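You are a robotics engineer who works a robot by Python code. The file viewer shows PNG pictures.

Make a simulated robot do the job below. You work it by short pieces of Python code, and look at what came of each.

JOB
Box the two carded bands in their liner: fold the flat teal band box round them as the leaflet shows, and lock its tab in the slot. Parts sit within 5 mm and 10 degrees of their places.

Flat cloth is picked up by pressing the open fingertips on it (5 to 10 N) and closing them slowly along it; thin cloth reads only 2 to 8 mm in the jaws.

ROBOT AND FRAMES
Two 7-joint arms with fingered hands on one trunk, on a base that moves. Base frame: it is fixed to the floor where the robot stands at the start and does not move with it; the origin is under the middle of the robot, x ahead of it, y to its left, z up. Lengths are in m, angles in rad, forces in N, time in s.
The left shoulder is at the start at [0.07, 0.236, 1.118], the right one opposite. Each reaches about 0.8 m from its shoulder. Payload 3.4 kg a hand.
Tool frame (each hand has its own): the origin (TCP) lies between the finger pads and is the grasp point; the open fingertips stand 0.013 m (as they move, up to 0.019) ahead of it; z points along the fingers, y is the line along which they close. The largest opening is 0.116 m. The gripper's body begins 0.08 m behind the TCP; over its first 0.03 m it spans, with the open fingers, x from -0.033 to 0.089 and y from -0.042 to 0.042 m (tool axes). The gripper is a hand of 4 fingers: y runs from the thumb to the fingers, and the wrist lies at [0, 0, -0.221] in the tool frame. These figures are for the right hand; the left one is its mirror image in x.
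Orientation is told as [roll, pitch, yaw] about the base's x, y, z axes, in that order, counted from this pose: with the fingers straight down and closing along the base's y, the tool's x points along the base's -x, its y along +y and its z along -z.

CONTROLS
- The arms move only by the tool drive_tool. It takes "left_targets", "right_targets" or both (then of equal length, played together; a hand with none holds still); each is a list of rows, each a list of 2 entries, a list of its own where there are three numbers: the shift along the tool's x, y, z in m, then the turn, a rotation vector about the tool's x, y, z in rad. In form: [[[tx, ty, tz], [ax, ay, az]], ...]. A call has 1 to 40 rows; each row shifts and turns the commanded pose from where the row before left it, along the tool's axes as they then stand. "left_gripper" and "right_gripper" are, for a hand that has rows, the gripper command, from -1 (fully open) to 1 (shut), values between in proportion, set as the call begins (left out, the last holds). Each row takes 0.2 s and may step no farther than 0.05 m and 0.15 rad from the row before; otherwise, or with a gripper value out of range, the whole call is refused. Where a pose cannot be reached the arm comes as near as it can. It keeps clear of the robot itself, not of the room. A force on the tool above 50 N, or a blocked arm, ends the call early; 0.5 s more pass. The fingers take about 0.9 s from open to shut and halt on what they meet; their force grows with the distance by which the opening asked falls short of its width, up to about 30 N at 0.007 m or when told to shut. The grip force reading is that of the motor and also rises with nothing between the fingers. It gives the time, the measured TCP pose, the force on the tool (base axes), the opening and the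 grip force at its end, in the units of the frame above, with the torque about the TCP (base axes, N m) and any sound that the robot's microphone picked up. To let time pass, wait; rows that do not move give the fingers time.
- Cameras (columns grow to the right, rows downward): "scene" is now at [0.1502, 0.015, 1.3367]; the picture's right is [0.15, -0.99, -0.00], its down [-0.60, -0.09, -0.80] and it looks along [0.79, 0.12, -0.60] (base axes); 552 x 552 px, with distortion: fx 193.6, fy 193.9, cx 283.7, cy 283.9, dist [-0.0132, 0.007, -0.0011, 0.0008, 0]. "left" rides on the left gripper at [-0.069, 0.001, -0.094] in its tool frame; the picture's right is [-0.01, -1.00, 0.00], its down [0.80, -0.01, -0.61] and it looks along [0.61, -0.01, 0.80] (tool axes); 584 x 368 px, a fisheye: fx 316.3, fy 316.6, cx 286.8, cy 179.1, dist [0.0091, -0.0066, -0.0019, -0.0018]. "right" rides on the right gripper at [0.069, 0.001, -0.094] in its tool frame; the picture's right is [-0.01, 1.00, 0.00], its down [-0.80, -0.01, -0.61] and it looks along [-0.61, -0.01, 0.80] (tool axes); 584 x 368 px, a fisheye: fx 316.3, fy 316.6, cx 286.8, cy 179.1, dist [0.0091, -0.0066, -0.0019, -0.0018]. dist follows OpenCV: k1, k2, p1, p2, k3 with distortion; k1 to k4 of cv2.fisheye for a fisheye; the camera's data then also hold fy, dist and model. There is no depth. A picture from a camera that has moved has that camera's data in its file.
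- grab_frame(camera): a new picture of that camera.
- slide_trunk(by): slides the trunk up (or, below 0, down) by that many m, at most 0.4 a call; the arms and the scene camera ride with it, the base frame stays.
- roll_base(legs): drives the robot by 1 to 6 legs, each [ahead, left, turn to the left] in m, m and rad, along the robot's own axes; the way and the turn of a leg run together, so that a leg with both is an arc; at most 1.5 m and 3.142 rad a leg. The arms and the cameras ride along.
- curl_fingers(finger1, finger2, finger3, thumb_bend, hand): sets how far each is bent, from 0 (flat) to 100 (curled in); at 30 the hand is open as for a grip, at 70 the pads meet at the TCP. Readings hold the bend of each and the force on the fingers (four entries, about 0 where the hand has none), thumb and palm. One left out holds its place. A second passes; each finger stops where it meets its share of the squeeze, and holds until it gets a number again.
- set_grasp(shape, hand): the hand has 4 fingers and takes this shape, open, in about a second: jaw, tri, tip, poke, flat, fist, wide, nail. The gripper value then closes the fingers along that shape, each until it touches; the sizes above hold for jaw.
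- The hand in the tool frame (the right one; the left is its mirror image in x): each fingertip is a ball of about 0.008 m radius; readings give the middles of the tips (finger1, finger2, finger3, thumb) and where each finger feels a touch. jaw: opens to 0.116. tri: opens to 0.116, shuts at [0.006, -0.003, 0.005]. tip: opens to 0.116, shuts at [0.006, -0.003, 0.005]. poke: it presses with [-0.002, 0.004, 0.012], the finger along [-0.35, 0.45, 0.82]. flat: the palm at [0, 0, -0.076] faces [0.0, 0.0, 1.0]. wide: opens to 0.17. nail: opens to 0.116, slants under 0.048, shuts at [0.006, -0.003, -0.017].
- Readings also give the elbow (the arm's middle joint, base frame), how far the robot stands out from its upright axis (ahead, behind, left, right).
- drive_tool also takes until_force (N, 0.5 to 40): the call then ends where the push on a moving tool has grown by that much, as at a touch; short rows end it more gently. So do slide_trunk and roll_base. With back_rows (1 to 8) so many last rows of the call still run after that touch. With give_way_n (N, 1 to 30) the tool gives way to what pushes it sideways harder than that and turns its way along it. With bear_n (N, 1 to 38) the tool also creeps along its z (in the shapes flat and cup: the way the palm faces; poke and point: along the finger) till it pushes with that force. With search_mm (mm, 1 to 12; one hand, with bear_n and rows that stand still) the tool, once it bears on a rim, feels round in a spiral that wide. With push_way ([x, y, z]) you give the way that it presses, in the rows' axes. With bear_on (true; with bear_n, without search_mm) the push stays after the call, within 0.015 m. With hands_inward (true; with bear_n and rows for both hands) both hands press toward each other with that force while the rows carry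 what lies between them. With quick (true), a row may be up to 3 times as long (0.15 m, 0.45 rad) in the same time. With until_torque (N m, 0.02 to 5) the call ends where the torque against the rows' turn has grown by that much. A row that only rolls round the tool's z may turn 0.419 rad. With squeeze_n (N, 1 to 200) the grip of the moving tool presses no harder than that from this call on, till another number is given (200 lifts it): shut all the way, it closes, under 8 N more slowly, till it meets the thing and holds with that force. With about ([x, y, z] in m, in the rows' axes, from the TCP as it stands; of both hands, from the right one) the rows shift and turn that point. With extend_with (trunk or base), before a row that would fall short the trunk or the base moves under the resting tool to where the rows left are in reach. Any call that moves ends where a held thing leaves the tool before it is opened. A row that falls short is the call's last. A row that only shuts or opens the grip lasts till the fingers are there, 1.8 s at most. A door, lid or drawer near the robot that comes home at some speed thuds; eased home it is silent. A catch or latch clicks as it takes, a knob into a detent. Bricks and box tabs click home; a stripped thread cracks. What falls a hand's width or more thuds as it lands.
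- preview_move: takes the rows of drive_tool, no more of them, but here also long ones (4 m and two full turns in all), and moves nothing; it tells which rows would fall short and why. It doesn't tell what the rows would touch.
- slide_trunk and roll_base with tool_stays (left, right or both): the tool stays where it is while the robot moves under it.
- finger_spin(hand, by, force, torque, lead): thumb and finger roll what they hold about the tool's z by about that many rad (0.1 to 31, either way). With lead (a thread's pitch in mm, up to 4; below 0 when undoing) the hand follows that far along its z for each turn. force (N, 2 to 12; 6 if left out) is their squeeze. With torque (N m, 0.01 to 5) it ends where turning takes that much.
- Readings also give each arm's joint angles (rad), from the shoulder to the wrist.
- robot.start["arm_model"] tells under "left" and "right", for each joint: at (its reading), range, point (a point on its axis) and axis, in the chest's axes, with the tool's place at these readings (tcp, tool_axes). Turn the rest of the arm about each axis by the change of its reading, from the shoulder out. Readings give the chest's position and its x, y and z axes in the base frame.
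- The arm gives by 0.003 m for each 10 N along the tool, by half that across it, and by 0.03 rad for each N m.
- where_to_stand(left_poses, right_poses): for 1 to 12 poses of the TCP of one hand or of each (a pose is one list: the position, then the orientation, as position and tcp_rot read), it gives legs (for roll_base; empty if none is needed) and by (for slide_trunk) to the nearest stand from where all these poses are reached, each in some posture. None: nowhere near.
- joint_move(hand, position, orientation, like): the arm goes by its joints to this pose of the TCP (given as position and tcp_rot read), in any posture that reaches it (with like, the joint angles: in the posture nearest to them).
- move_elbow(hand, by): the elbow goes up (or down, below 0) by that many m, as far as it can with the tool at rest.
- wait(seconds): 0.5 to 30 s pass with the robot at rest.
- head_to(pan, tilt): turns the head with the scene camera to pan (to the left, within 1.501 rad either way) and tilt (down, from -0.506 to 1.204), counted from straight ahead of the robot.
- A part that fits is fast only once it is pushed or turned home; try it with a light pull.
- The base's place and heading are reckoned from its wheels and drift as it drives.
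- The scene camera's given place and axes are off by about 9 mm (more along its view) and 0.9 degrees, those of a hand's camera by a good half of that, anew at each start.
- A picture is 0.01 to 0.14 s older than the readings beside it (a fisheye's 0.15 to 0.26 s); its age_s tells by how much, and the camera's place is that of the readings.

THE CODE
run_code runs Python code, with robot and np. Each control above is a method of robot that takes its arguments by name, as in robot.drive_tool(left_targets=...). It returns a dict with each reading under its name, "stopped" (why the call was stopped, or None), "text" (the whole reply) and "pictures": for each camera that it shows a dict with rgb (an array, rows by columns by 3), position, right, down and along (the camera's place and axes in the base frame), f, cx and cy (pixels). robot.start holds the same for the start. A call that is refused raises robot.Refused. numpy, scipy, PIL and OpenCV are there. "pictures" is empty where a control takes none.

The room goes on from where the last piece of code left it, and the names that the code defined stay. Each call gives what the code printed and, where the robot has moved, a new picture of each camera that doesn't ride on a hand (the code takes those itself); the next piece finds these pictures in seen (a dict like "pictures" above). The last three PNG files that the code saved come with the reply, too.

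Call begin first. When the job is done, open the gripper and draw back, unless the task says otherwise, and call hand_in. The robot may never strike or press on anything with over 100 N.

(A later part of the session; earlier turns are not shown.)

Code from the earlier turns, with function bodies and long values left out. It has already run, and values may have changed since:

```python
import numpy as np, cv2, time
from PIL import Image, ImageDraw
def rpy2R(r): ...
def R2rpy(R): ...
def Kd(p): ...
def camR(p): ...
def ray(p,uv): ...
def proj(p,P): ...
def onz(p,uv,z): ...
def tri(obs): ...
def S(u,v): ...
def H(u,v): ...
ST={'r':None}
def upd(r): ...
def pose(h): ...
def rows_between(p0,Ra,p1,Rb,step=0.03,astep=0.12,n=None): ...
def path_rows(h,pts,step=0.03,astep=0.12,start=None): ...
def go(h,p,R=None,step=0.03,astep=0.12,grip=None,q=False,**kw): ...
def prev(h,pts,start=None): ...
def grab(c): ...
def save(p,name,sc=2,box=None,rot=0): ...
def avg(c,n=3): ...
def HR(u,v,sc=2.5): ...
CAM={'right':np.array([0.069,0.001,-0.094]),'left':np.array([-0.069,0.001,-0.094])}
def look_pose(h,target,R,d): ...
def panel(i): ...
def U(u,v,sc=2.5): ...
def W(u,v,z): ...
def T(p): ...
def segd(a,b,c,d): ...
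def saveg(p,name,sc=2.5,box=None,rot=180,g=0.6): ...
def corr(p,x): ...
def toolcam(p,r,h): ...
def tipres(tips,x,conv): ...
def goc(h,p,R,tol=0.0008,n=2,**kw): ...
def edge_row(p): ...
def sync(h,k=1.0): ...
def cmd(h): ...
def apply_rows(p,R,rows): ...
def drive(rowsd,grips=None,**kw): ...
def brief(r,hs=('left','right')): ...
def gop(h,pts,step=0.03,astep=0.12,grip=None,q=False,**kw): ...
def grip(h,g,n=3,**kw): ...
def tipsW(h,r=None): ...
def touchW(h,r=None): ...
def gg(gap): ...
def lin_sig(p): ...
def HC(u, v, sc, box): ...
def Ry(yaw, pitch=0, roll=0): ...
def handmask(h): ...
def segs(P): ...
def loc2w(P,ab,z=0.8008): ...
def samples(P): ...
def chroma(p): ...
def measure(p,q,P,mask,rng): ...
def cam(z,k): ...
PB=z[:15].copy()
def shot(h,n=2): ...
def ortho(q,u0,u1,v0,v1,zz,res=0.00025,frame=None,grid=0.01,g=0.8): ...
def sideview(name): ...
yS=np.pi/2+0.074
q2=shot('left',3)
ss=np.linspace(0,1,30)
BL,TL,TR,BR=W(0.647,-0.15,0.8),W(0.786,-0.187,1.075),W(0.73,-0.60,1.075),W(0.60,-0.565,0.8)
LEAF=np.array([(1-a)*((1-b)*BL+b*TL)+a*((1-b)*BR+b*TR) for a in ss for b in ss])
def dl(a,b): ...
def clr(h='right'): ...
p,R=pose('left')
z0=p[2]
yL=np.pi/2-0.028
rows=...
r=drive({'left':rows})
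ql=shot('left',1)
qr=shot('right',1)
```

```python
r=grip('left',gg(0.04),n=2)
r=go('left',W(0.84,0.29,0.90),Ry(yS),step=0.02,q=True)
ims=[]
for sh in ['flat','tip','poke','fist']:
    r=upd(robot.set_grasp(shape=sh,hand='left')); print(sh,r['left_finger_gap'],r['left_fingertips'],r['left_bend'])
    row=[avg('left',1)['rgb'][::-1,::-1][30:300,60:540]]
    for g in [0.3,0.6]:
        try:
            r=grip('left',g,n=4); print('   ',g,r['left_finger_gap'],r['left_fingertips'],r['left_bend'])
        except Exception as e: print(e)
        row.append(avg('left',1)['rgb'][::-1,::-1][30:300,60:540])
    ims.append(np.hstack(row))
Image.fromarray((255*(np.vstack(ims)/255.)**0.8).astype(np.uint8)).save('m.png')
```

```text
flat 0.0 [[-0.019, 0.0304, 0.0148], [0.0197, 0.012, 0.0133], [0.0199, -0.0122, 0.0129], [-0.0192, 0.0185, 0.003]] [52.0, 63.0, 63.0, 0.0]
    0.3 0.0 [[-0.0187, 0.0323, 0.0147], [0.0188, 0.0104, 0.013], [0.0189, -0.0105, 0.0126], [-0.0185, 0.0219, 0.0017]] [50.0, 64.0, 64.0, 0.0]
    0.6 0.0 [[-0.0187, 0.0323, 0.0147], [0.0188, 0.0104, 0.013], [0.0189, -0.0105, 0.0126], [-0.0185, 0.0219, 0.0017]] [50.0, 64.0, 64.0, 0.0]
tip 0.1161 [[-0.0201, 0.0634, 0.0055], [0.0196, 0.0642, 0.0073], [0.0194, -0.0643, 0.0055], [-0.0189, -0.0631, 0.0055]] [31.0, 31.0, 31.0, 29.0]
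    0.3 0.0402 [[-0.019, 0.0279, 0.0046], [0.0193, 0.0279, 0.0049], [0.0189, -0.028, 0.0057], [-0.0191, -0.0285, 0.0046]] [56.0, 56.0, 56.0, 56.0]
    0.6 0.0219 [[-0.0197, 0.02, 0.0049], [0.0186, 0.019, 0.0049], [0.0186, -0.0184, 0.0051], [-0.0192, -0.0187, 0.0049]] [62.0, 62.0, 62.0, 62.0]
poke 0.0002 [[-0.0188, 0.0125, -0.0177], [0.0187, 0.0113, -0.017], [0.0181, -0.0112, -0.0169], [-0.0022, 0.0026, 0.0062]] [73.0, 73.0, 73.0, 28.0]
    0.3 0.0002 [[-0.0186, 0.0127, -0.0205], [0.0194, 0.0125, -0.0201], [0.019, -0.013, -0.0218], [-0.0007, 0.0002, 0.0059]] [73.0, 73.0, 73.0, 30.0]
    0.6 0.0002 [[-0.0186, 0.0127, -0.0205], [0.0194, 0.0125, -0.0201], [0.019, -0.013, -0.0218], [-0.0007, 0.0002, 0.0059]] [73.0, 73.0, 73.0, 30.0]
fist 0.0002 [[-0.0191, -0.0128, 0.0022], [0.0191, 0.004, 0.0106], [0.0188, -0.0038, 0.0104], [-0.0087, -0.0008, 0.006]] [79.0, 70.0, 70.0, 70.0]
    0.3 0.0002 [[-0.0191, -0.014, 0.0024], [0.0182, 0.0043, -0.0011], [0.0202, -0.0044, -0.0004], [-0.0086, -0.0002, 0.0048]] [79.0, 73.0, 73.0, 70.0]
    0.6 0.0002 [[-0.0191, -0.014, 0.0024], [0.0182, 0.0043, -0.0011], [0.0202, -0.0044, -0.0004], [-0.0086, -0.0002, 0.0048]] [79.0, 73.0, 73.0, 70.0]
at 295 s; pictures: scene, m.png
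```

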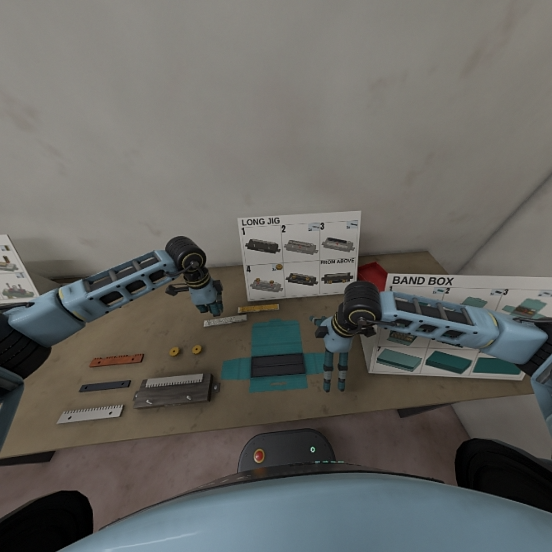

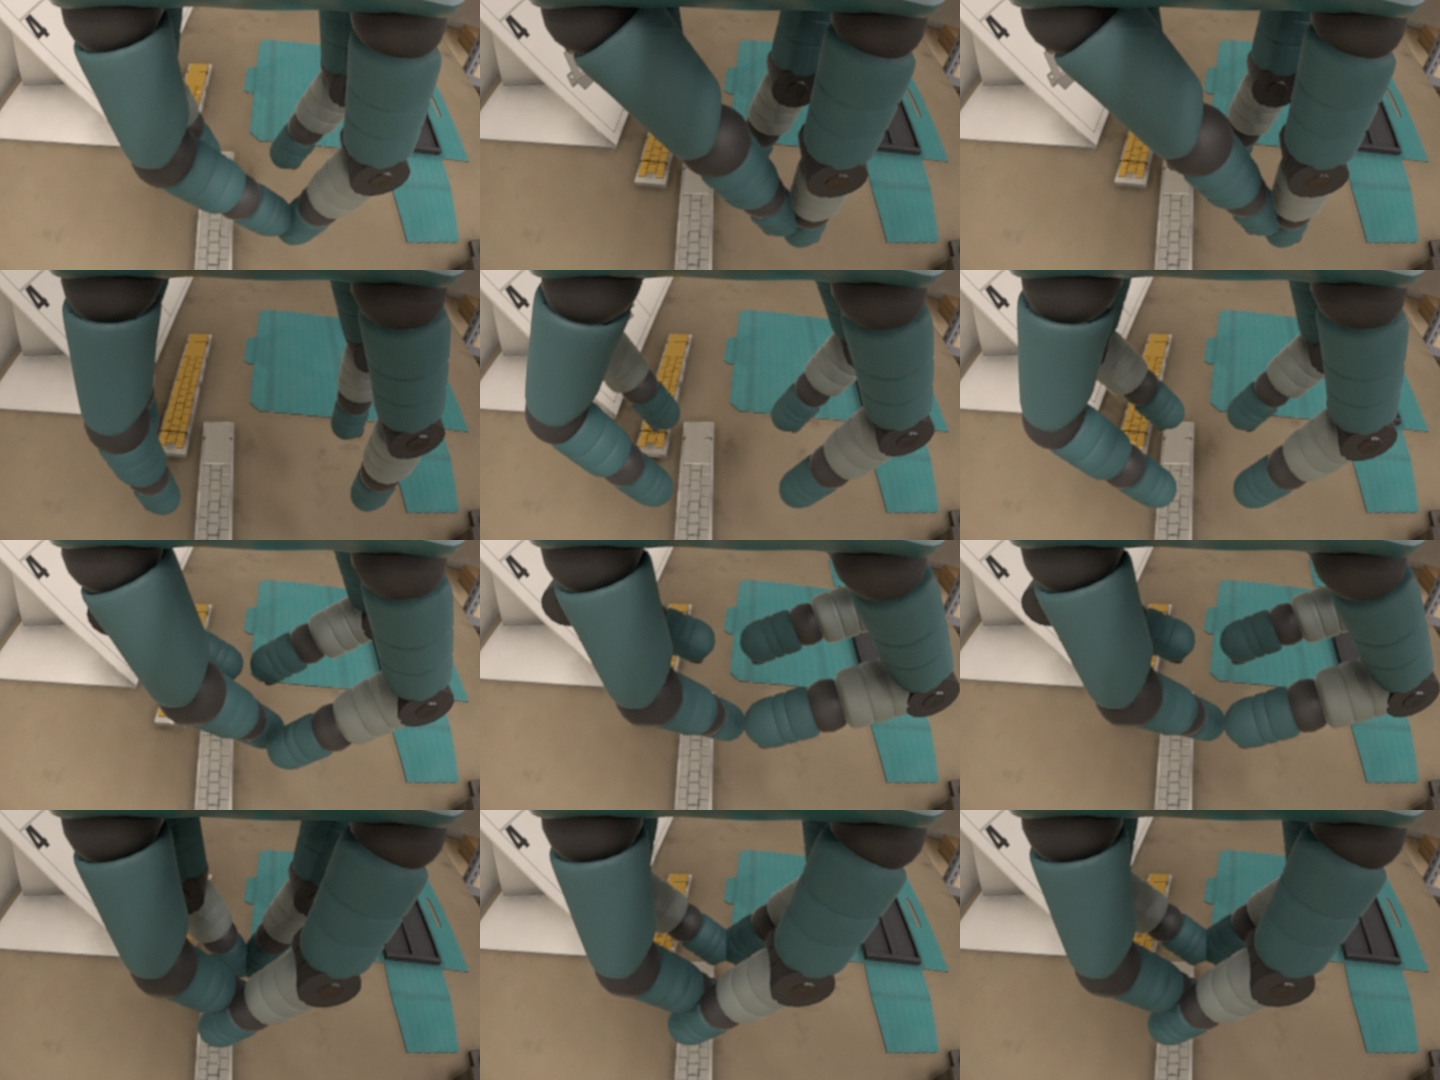

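```python
r=upd(robot.set_grasp(shape='nail',hand='left')); 
r=grip('left',gg(0.008),n=5,squeeze_n=10); print(r['left_finger_gap'],r['left_fingertips'])
r=go('left',W(0.8602,0.279,0.805),Ry(yS),step=0.02)
r=go('left',W(0.8602,0.279,0.790),Ry(yS),step=0.001,until_force=2); print(tipsW('left').round(4),touchW('left'))
r=grip('left',gg(0.008),n=4,bear_n=2.5); brief(r,['left']); print(r['left_fingertips'],r.get('left_touch')); print(tipsW('left').round(4),touchW('left'))
saveg(shot('left',2),'left',g=0.9)
```

```text
0.0079 [[-0.0191, 0.0118, -0.0172], [0.0186, 0.0131, -0.0168], [0.0193, -0.0115, -0.0169], [-0.0183, -0.0122, -0.0163]]
left uvz [0.8587, 0.2797, 0.8046] rpy [0.004, -0.011, 1.484] F [-0.1, -0.1, 0.0] gap 0.0079 ff [0.0, 0.0, 0.0, 0.1, 0.0, 0.1]
STOPPED: stopped in row 7 (left hand): the force on the tool changed by as much as was asked; the c
left uvz [0.8582, 0.2803, 0.8013] rpy [0.004, -0.009, 1.484] F [0.4, 0.0, -0.9] gap 0.008 ff [0.0, 0.0, 0.4, 0.1, 0.0, 0.0]
[[0.8451 0.2983 0.8187]
 [0.8466 0.2607 0.818 ]
 [0.8719 0.2619 0.8199]
 [0.8694 0.2994 0.8191]] [None, None, [0.869, 0.2578, 0.8099], None]
left uvz [0.8583, 0.2802, 0.8009] rpy [0.003, -0.009, 1.484] F [-0.02, 0.15, 1.48] gap 0.0084 ff [0.0, 0.1, 2.2, 0.0, 0.7, 0.0]
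[[-0.0191, 0.0118, -0.0172], [0.0186, 0.0131, -0.0168], [0.0192, -0.0122, -0.0188], [-0.0184, -0.0125, -0.0177]] [None, None, [0.0212, -0.0083, -0.0089], [-0.0138, -0.0089, -0.0086]]
[[0.8452 0.2983 0.8183]
 [0.8467 0.2606 0.8176]
 [0.872  0.2618 0.8195]
 [0.8695 0.2993 0.8187]] [None, None, [0.8682, 0.2596, 0.8096], [0.8662, 0.2946, 0.8096]]
at 303 s; pictures: scene, left.png
```

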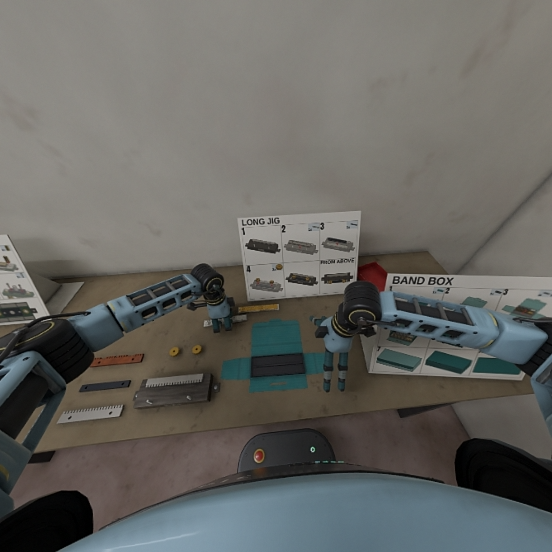

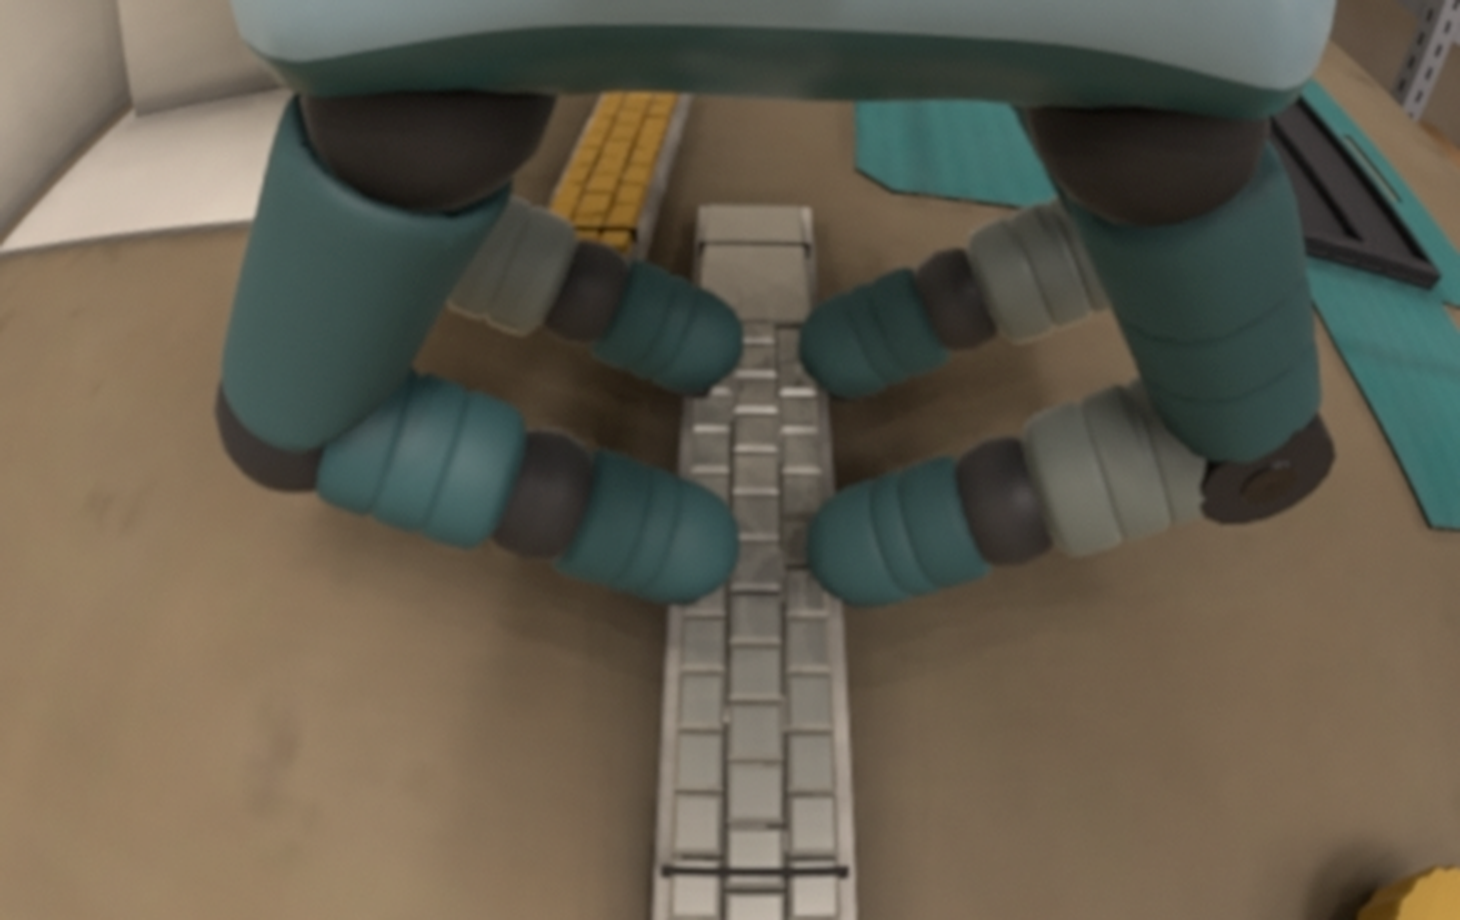

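```python
r=go('left',W(0.860,0.279,0.804),Ry(yS),step=0.002,q=True)
r=grip('left',gg(0.024),n=3)
r=go('left',W(0.860,0.279,0.7978),Ry(yS),step=0.002); print(tipsW('left').round(4),touchW('left'))
r=grip('left',1,n=5,squeeze_n=10); brief(r,['left']); print(r['left_fingertips'],r.get('left_touch')); print(tipsW('left').round(4),touchW('left'))
q2=shot('left',2); saveg(q2,'left',g=0.9)
```

```text
left uvz [0.8593, 0.2798, 0.7971] rpy [-0.005, 0.003, 1.484] F [0.3, 0.3, -0.7] gap 0.0236 ff [0.0, 0.1, 0.0, 0.1, 0.1, 0.0]
[[0.838  0.2976 0.8139]
 [0.8409 0.2591 0.8141]
 [0.8803 0.2625 0.815 ]
 [0.8773 0.2996 0.8142]] []
left uvz [0.8596, 0.2779, 0.7974] rpy [-0.005, 0.003, 1.484] F [0.25, 0.0, 2.01] gap 0.0105 ff [7.6, 8.4, 6.9, 0.1, 8.6, 0.0]
[[-0.0192, 0.0131, -0.018], [0.0192, 0.013, -0.0182], [0.0194, -0.0123, -0.0182], [-0.0189, -0.0124, -0.0183]] [[-0.0196, 0.0105, -0.0085], [0.0177, 0.011, -0.0097], [0.0195, -0.0104, -0.0095], [-0.0189, -0.0095, -0.0093]]
[[0.845  0.2961 0.8153]
 [0.8479 0.2578 0.8156]
 [0.8732 0.2595 0.8157]
 [0.8705 0.2977 0.8157]] [[0.8477, 0.2967, 0.8058], [0.8499, 0.2595, 0.8071], [0.8714, 0.2592, 0.807], [0.8676, 0.2975, 0.8067]]
at 308 s; pictures: scene, left.png
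```

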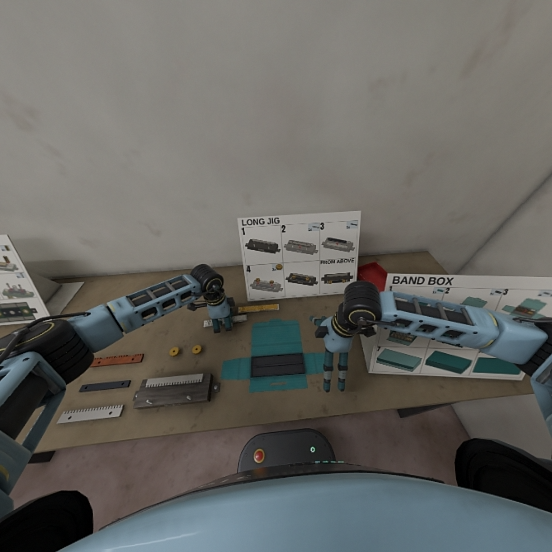

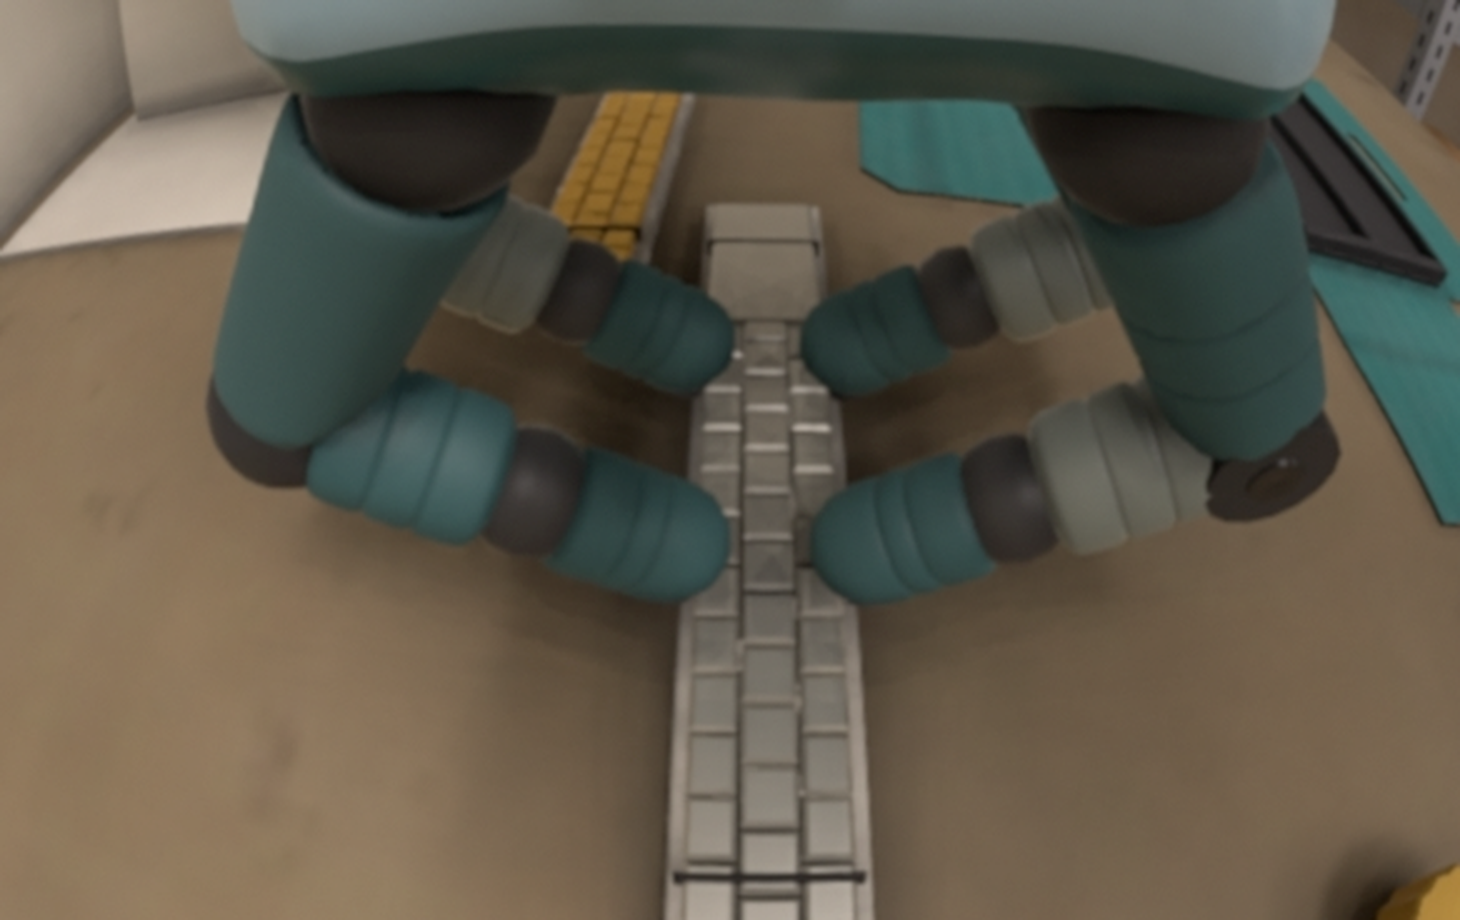

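```python
r=drive({'left':[[[0,0,-0.002],[0,0,0]]]*3+[[[0,0,0],[0,0,0]]]*3}); brief(r,['left']); print(r['left_fingertips'],r.get('left_touch'))
q3=shot('left',2)
if not r['stopped']:
    r=drive({'left':[[[0,0.004,0],[0,0,0]]]*4+[[[0,-0.004,0],[0,0,0]]]*4+[[[0,0.004,0],[0,0,0]]]*4}); brief(r,['left']); print(r['left_fingertips'],r.get('left_touch'))
q4=shot('left',2)
Image.fromarray(np.hstack([q['rgb'][::-1,::-1][60:368,240:380] for q in (q2,q3,q4)])).resize((1260,924),Image.LANCZOS).save('m.png')
```

```text
left uvz [0.8602, 0.2783, 0.8033] rpy [-0.005, 0.003, 1.484] F [0.37, 0.19, -0.73] gap 0.0104 ff [7.6, 8.0, 7.0, 0.0, 8.2, 0.0]
[[-0.0192, 0.0131, -0.018], [0.0192, 0.013, -0.0182], [0.0194, -0.0123, -0.0182], [-0.0189, -0.0124, -0.0183]] [[-0.0201, 0.0106, -0.0093], [0.0174, 0.0101, -0.0089], [0.0202, -0.0103, -0.008], [-0.0191, -0.0104, -0.0092]]
left uvz [0.8454, 0.2782, 0.8051] rpy [0.004, 0.005, 1.484] F [-0.6, 0.1, -0.2] gap 0.0107 ff [8.2, 7.7, 7.0, 0.0, 8.8, 0.0]
[[-0.0192, 0.0131, -0.018], [0.0186, 0.0128, -0.0166], [0.0194, -0.0123, -0.0182], [-0.0189, -0.0124, -0.0183]] [[-0.0201, 0.0105, -0.0092], [0.017, 0.01, -0.0093], [0.0196, -0.0099, -0.0084], [-0.0193, -0.01, -0.0093]]
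at 312 s; pictures: scene, m.png
```

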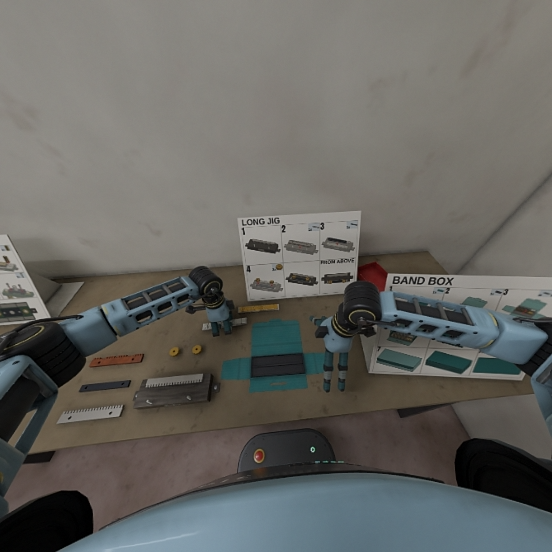

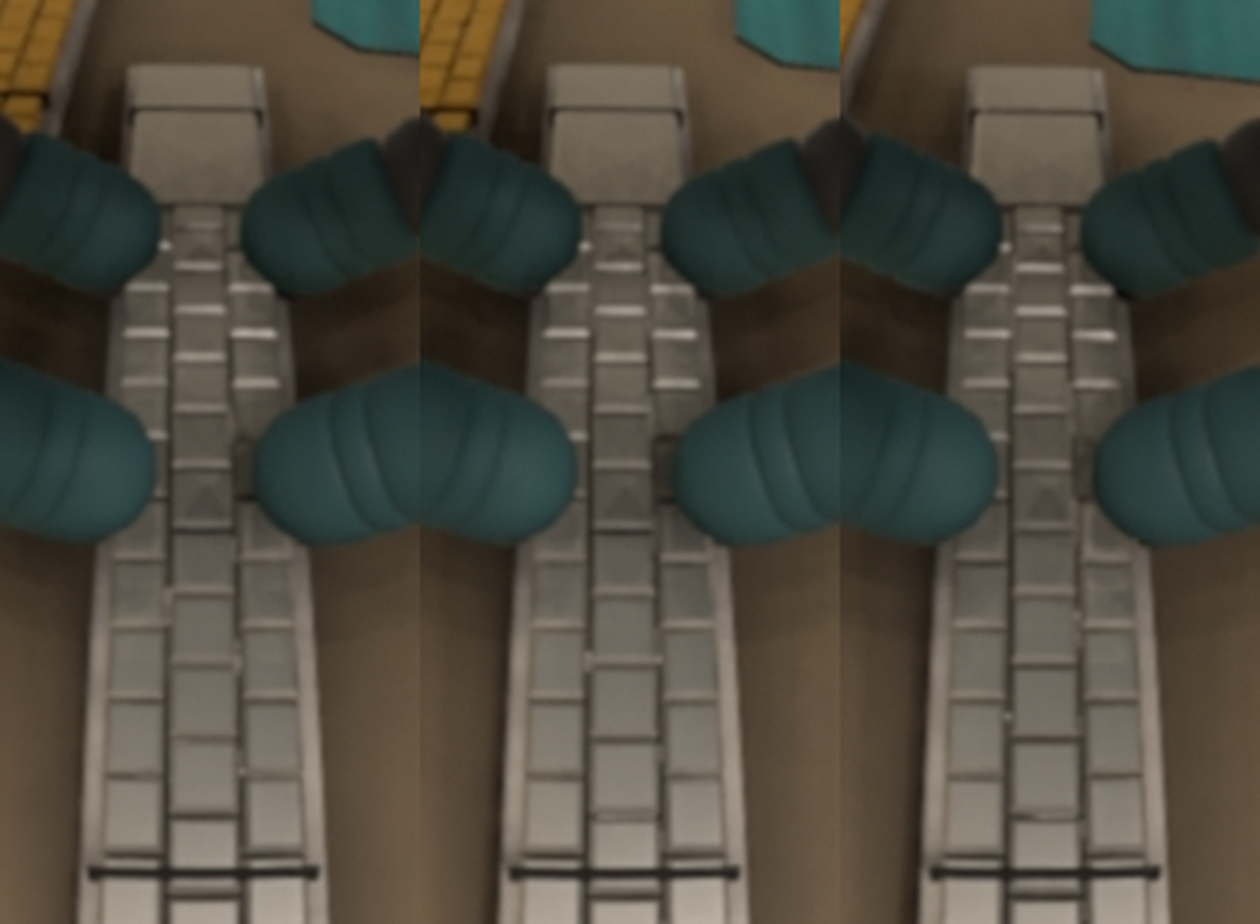

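```python
r=gop('left',[(W(0.84,0.27,0.811),Ry(yS)),(W(0.82,0.14,0.812),Ry(yL+0.04)),(W(0.7042,0.1075,0.811),Ry(yL)),(W(0.7042,0.1075,0.8065),Ry(yL))],step=0.02); print(r.get('left_touch'))
ql=shot('left',2); qr=shot('right',2); saveg(ql,'left',g=0.7); saveg(qr,'right',5,(190,100,410,310),g=0.7)
```

```text
left uvz [0.7045, 0.1073, 0.8077] rpy [0.004, -0.003, 1.385] F [0.1, -1.1, 0.5] gap 0.0106 ff [8.1, 7.5, 7.1, 0.1, 8.7, 0.1]
[[-0.0201, 0.0105, -0.0089], [0.0164, 0.0094, -0.0088], [0.0203, -0.0113, -0.008], [-0.0186, -0.0097, -0.0102]]
at 316 s; pictures: scene, left.png, right.png
```

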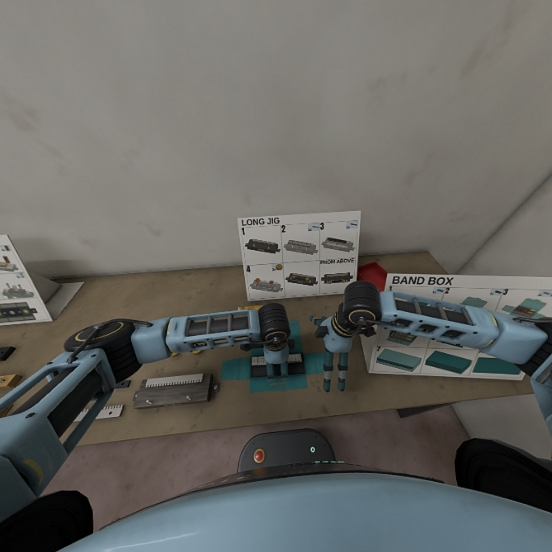

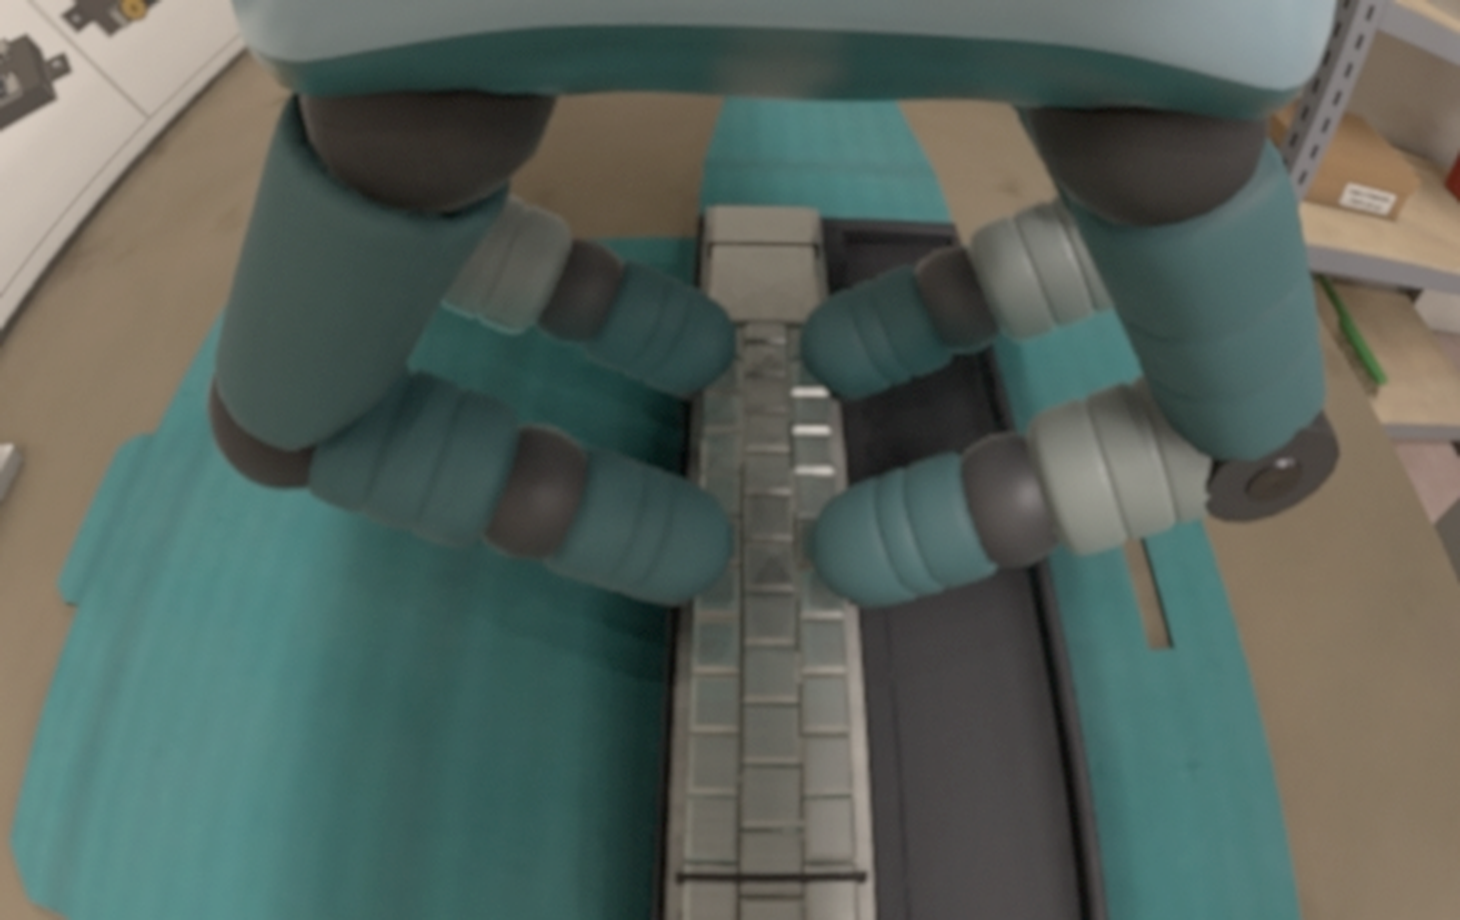

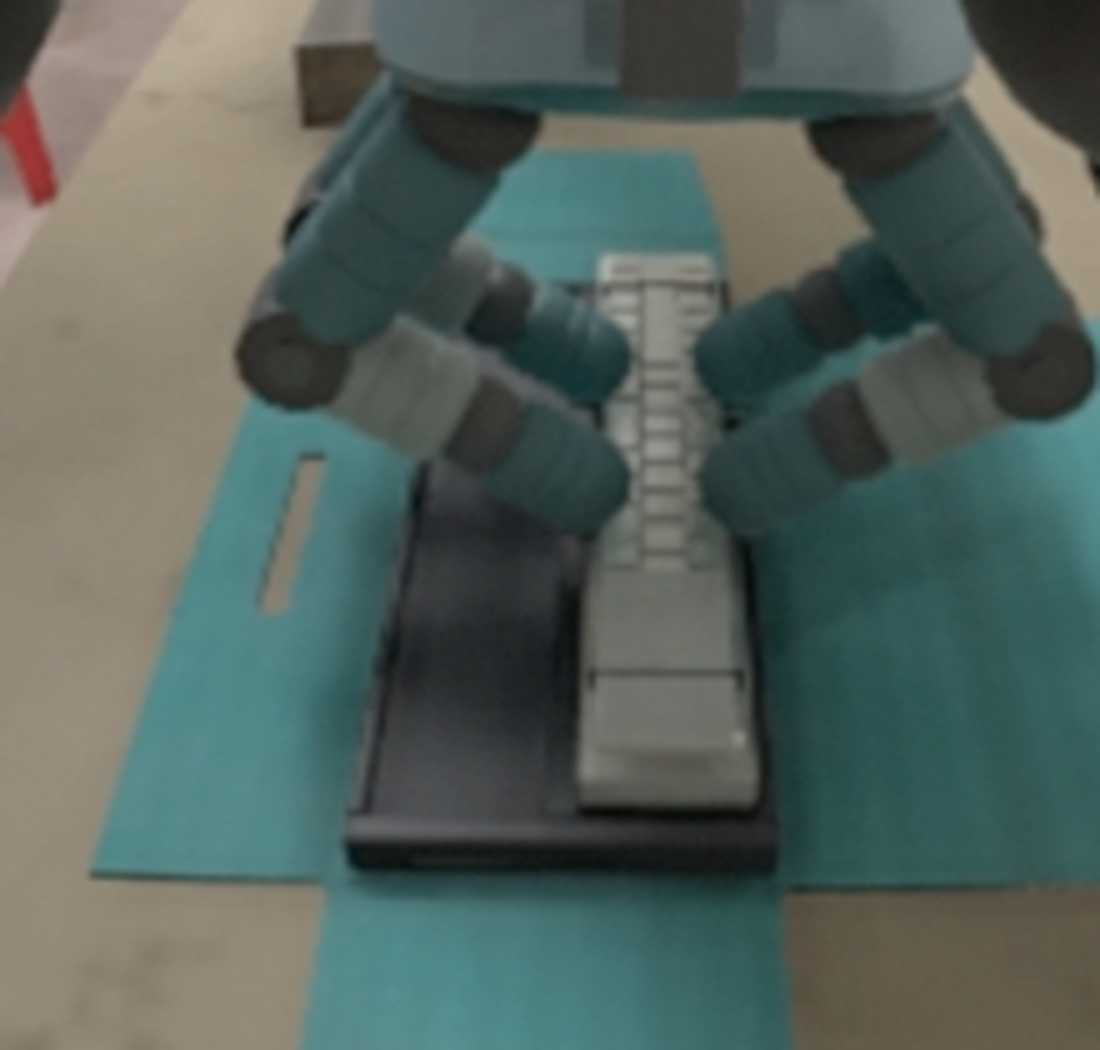

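```python
bx=(190,100,410,310)
for n,a,zz in [('card bottom',(668,809),0.8106),('card top',(668,778),0.8166),('wall inner',(668,816),0.807),('wall outer top',(668,843),0.807),('wall bottom',(668,872),0.801),('card far top',(657,254),0.8166),('liner far',(575,281),0.807)]:
    print(n,T(onz(qr,HC(*a,5,bx),zz)).round(4))
r=go('left',W(0.7042,0.1100,0.8050),Ry(yL),step=0.001)
qr=shot('right',3); saveg(qr,'right',8,(220,110,340,200),g=0.7)
```

```text
card bottom [0.7042 0.0315 0.8106]
card top [0.7041 0.0316 0.8166]
wall inner [0.7043 0.0335 0.807 ]
wall outer top [0.7042 0.0285 0.807 ]
wall bottom [0.7043 0.0284 0.801 ]
card far top [0.7072 0.1838 0.8166]
liner far [0.6897 0.1899 0.807 ]
left uvz [0.705, 0.1104, 0.8048] rpy [0.006, -0.005, 1.385] F [0.3, 1.6, -0.7] gap 0.0102 ff [8.2, 7.4, 6.7, 0.0, 8.8, 0.1]
at 317 s; pictures: scene, right.png
```

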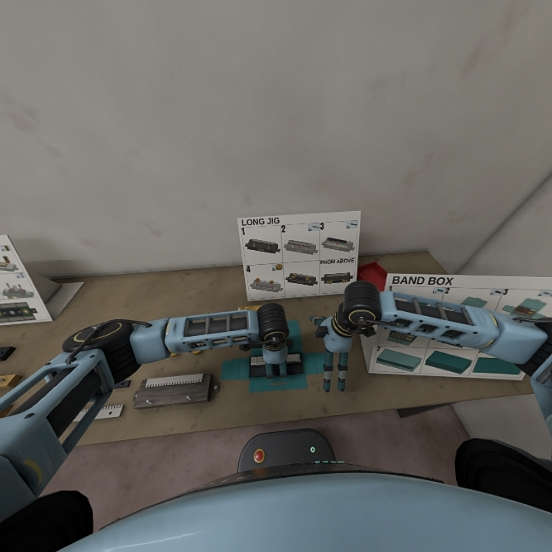

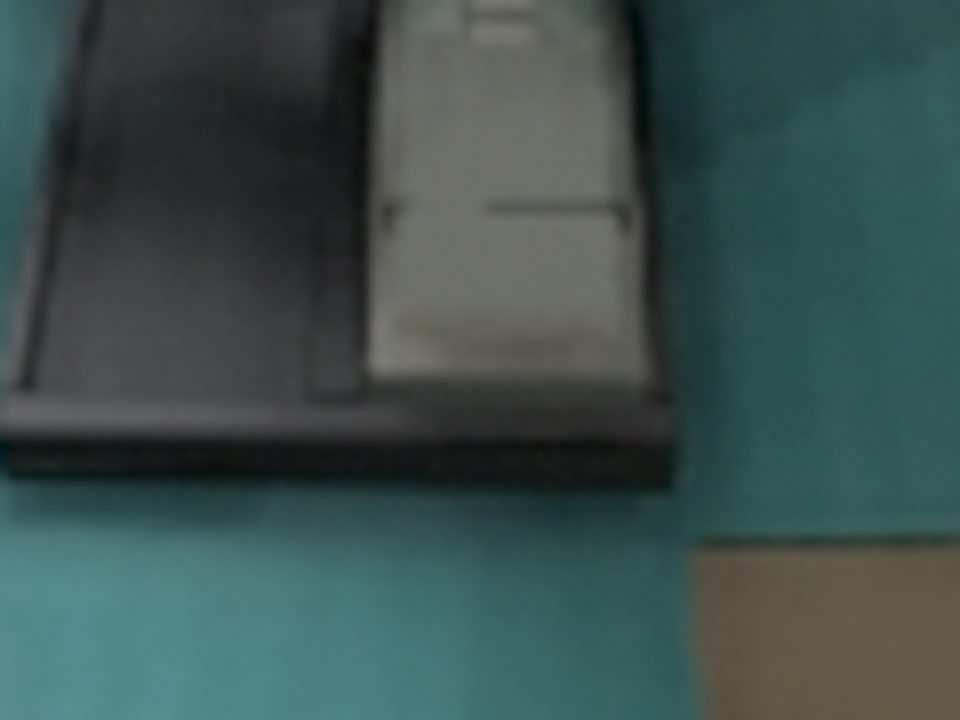

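```python
pc_,Rc=cmd('left'); t=T(pc_)
r=go('left',W(t[0],t[1]-0.0004,0.797),Rc,step=0.001,until_force=2.0); print(r.get('left_touch'))
ql=shot('left',2); qr=shot('right',3); saveg(ql,'left',g=0.7); saveg(qr,'right',5,(190,100,410,310),g=0.7)
```

```text
STOPPED: stopped in row 3 (left hand): the force on the tool changed by as much as was asked; the c
left uvz [0.7049, 0.1104, 0.8046] rpy [0.006, -0.002, 1.385] F [0.2, -0.5, -0.2] gap 0.0104 ff [8.5, 7.3, 6.6, 0.0, 9.3, 0.0]
[[-0.0197, 0.01, -0.0086], [0.0174, 0.01, -0.0089], [0.0204, -0.0106, -0.009], [-0.0185, -0.0099, -0.0101]]
at 318 s; pictures: scene, left.png, right.png
```

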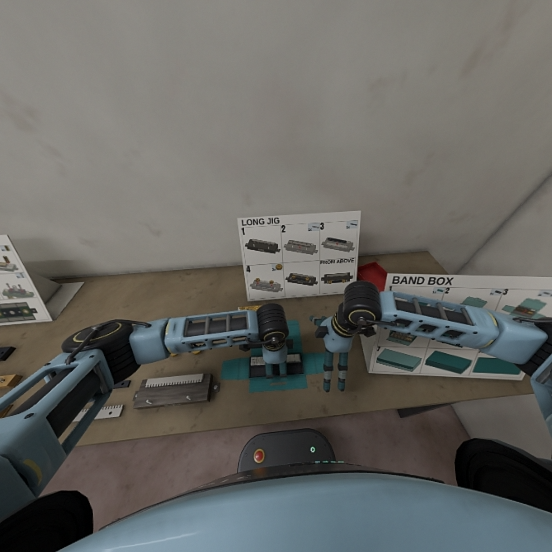

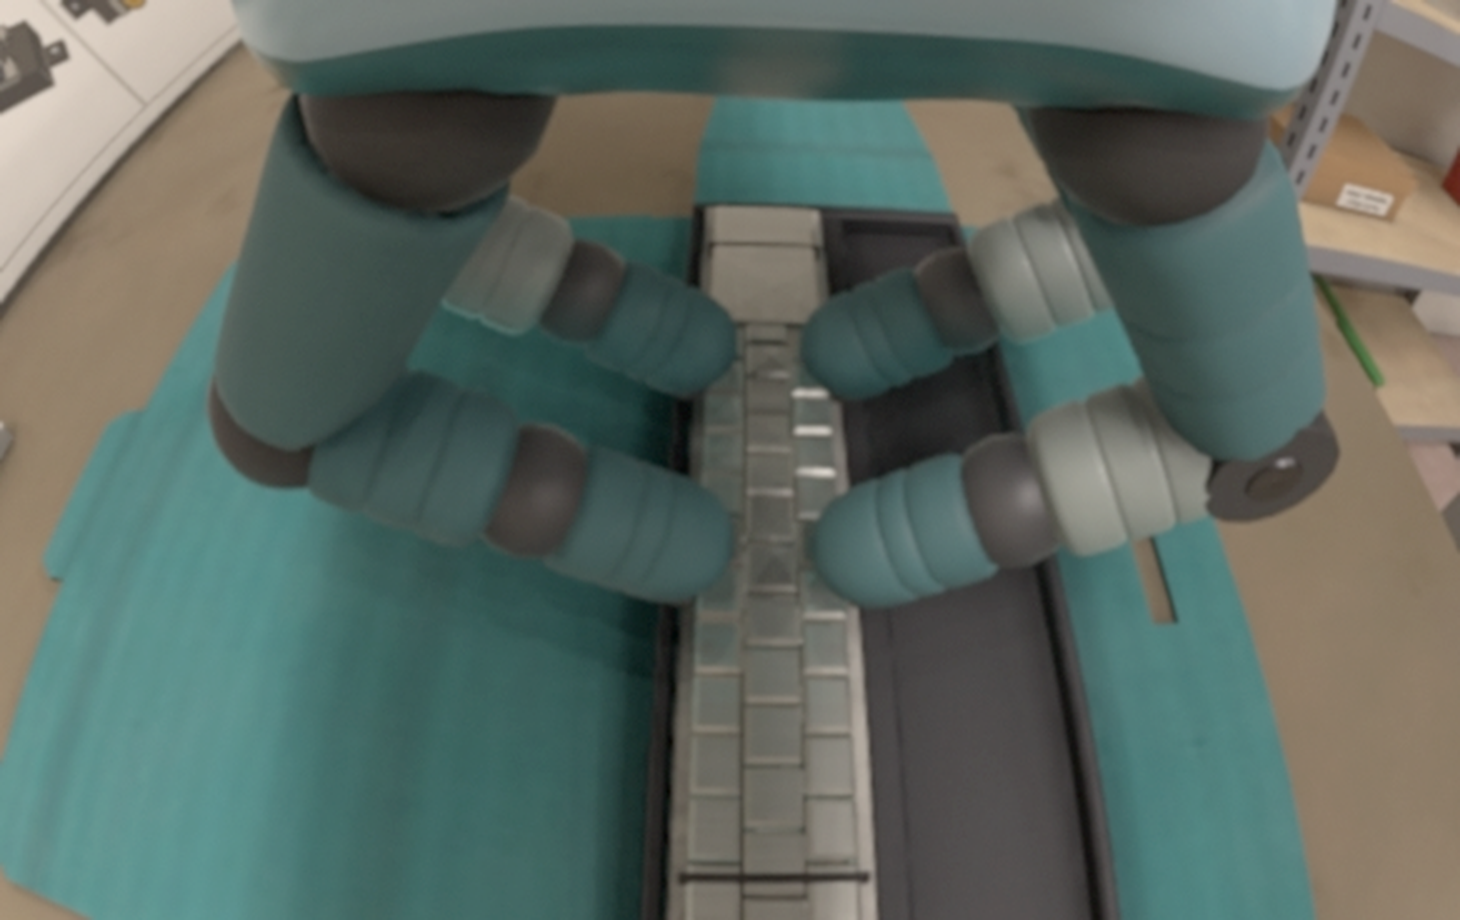

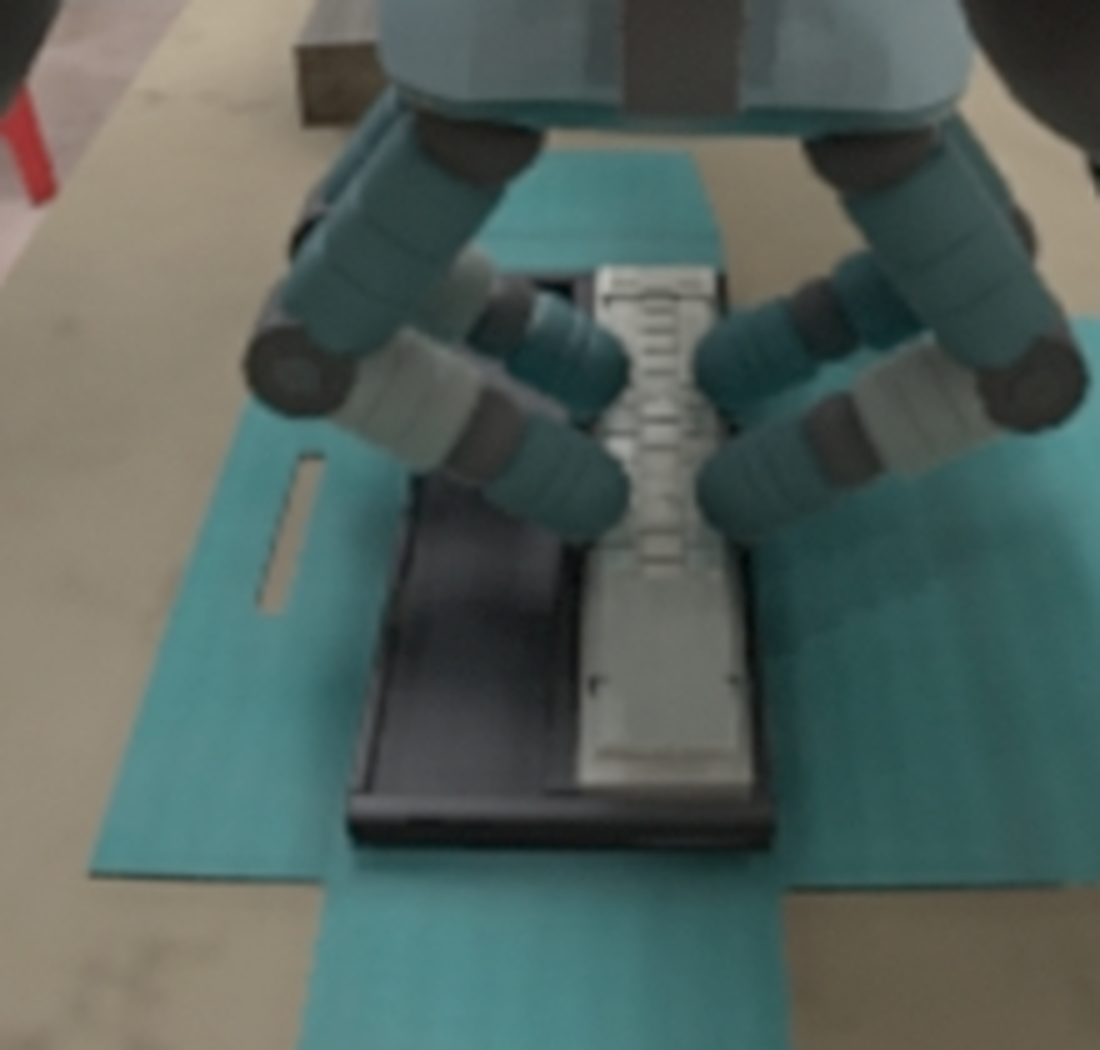

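```python
for n,a,zz in [('liner bottom l',(352,846),0.801),('liner bottom r',(772,851),0.801),('crease l',(325,880),0.801),('crease r',(790,888),0.801),('liner far',(575,273),0.807)]:
    print(n,T(onz(qr,HC(*a,5,bx),zz)).round(4))
r=grip('left',1,n=4,bear_n=2); brief(r,['left'])
p,R=pose('left'); t=T(p)
r=go('left',W(t[0]-0.0004,t[1]-0.0042,t[2]+0.0006),R,step=0.001)
qr=shot('right',3); saveg(qr,'right',5,(190,100,410,310),g=0.7)
```

```text
liner bottom l [0.6592 0.0333 0.801 ]
liner bottom r [0.7191 0.0319 0.801 ]
crease l [0.656  0.0268 0.801 ]
crease r [0.7211 0.025  0.801 ]
liner far [0.6896 0.1934 0.807 ]
left uvz [0.7049, 0.11, 0.8045] rpy [0.006, -0.002, 1.385] F [0.17, -0.14, 0.55] gap 0.0101 ff [8.5, 7.9, 7.2, 0.0, 9.6, 0.1]
left uvz [0.7036, 0.106, 0.804] rpy [0.005, 0.002, 1.383] F [0.5, 0.8, 0.5] gap 0.0101 ff [8.2, 8.7, 7.9, 0.0, 9.2, 0.1]
at 321 s; pictures: scene, right.png
```

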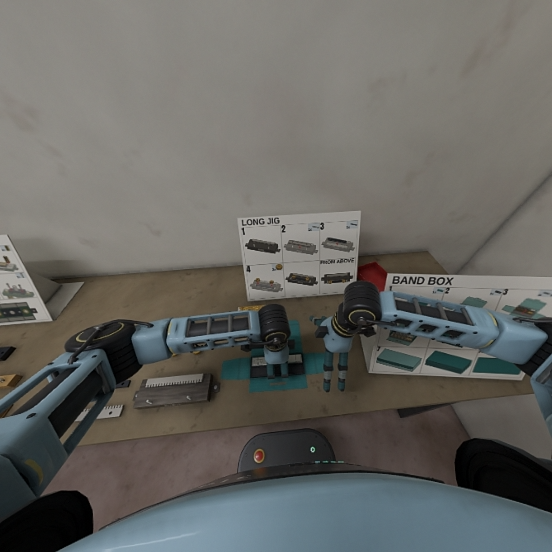

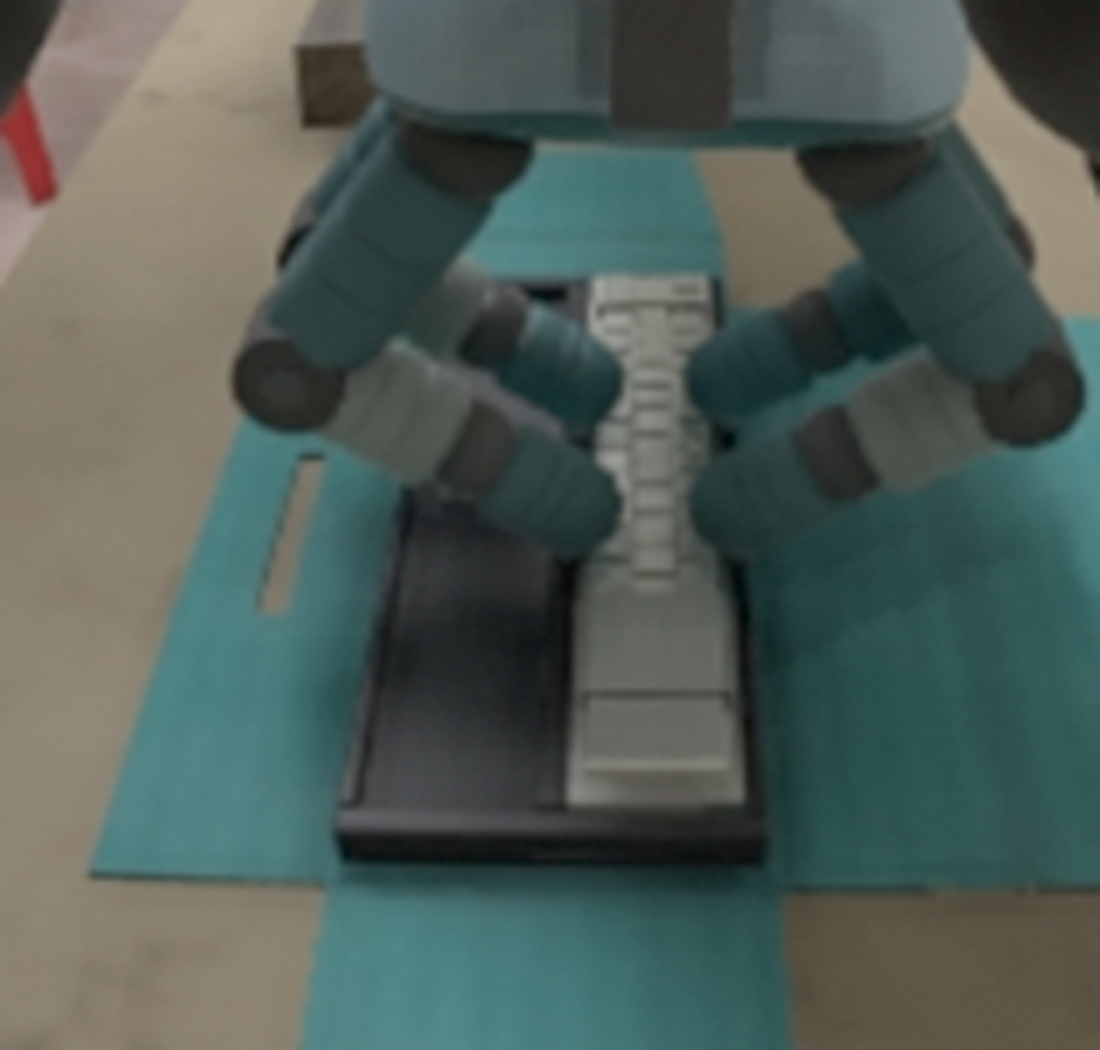

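```python
pc_,Rc=cmd('left'); t=T(pc_)
r=go('left',W(t[0],t[1]-0.0022,t[2]),Rc,step=0.001)
r=grip('left',gg(0.018),n=4); brief(r,['left'])
p,R=pose('left')
r=go('left',p+[0,0,0.02],R,step=0.005,q=True)
r=go('left',W(0.69,0.235,0.87),Ry(np.pi/2,0.25),grip=-1)
ql=shot('left',3); qr=shot('right',3); saveg(ql,'left',4,(160,60,420,330),g=0.6); saveg(qr,'right',5,(190,100,410,310),g=0.6)
```

```text
left uvz [0.7034, 0.104, 0.8047] rpy [0.004, -0.003, 1.384] F [-0.6, 0.4, 0.0] gap 0.01 ff [7.7, 8.1, 7.2, 0.1, 8.8, 0.0]
left uvz [0.703, 0.1049, 0.8043] rpy [0.002, -0.003, 1.384] F [0.0, -0.07, -0.07] gap 0.0173 ff [0.1, 0.0, 0.2, 0.1, 0.0, 0.1]
left uvz [0.6893, 0.2344, 0.87] rpy [-0.003, 0.255, 1.407] F [-0.4, 0.5, 0.7] gap 0.1157 ff [0.0, 0.1, 0.0, 0.0, 0.0, 0.0]
at 326 s; pictures: scene, left.png, right.png
```

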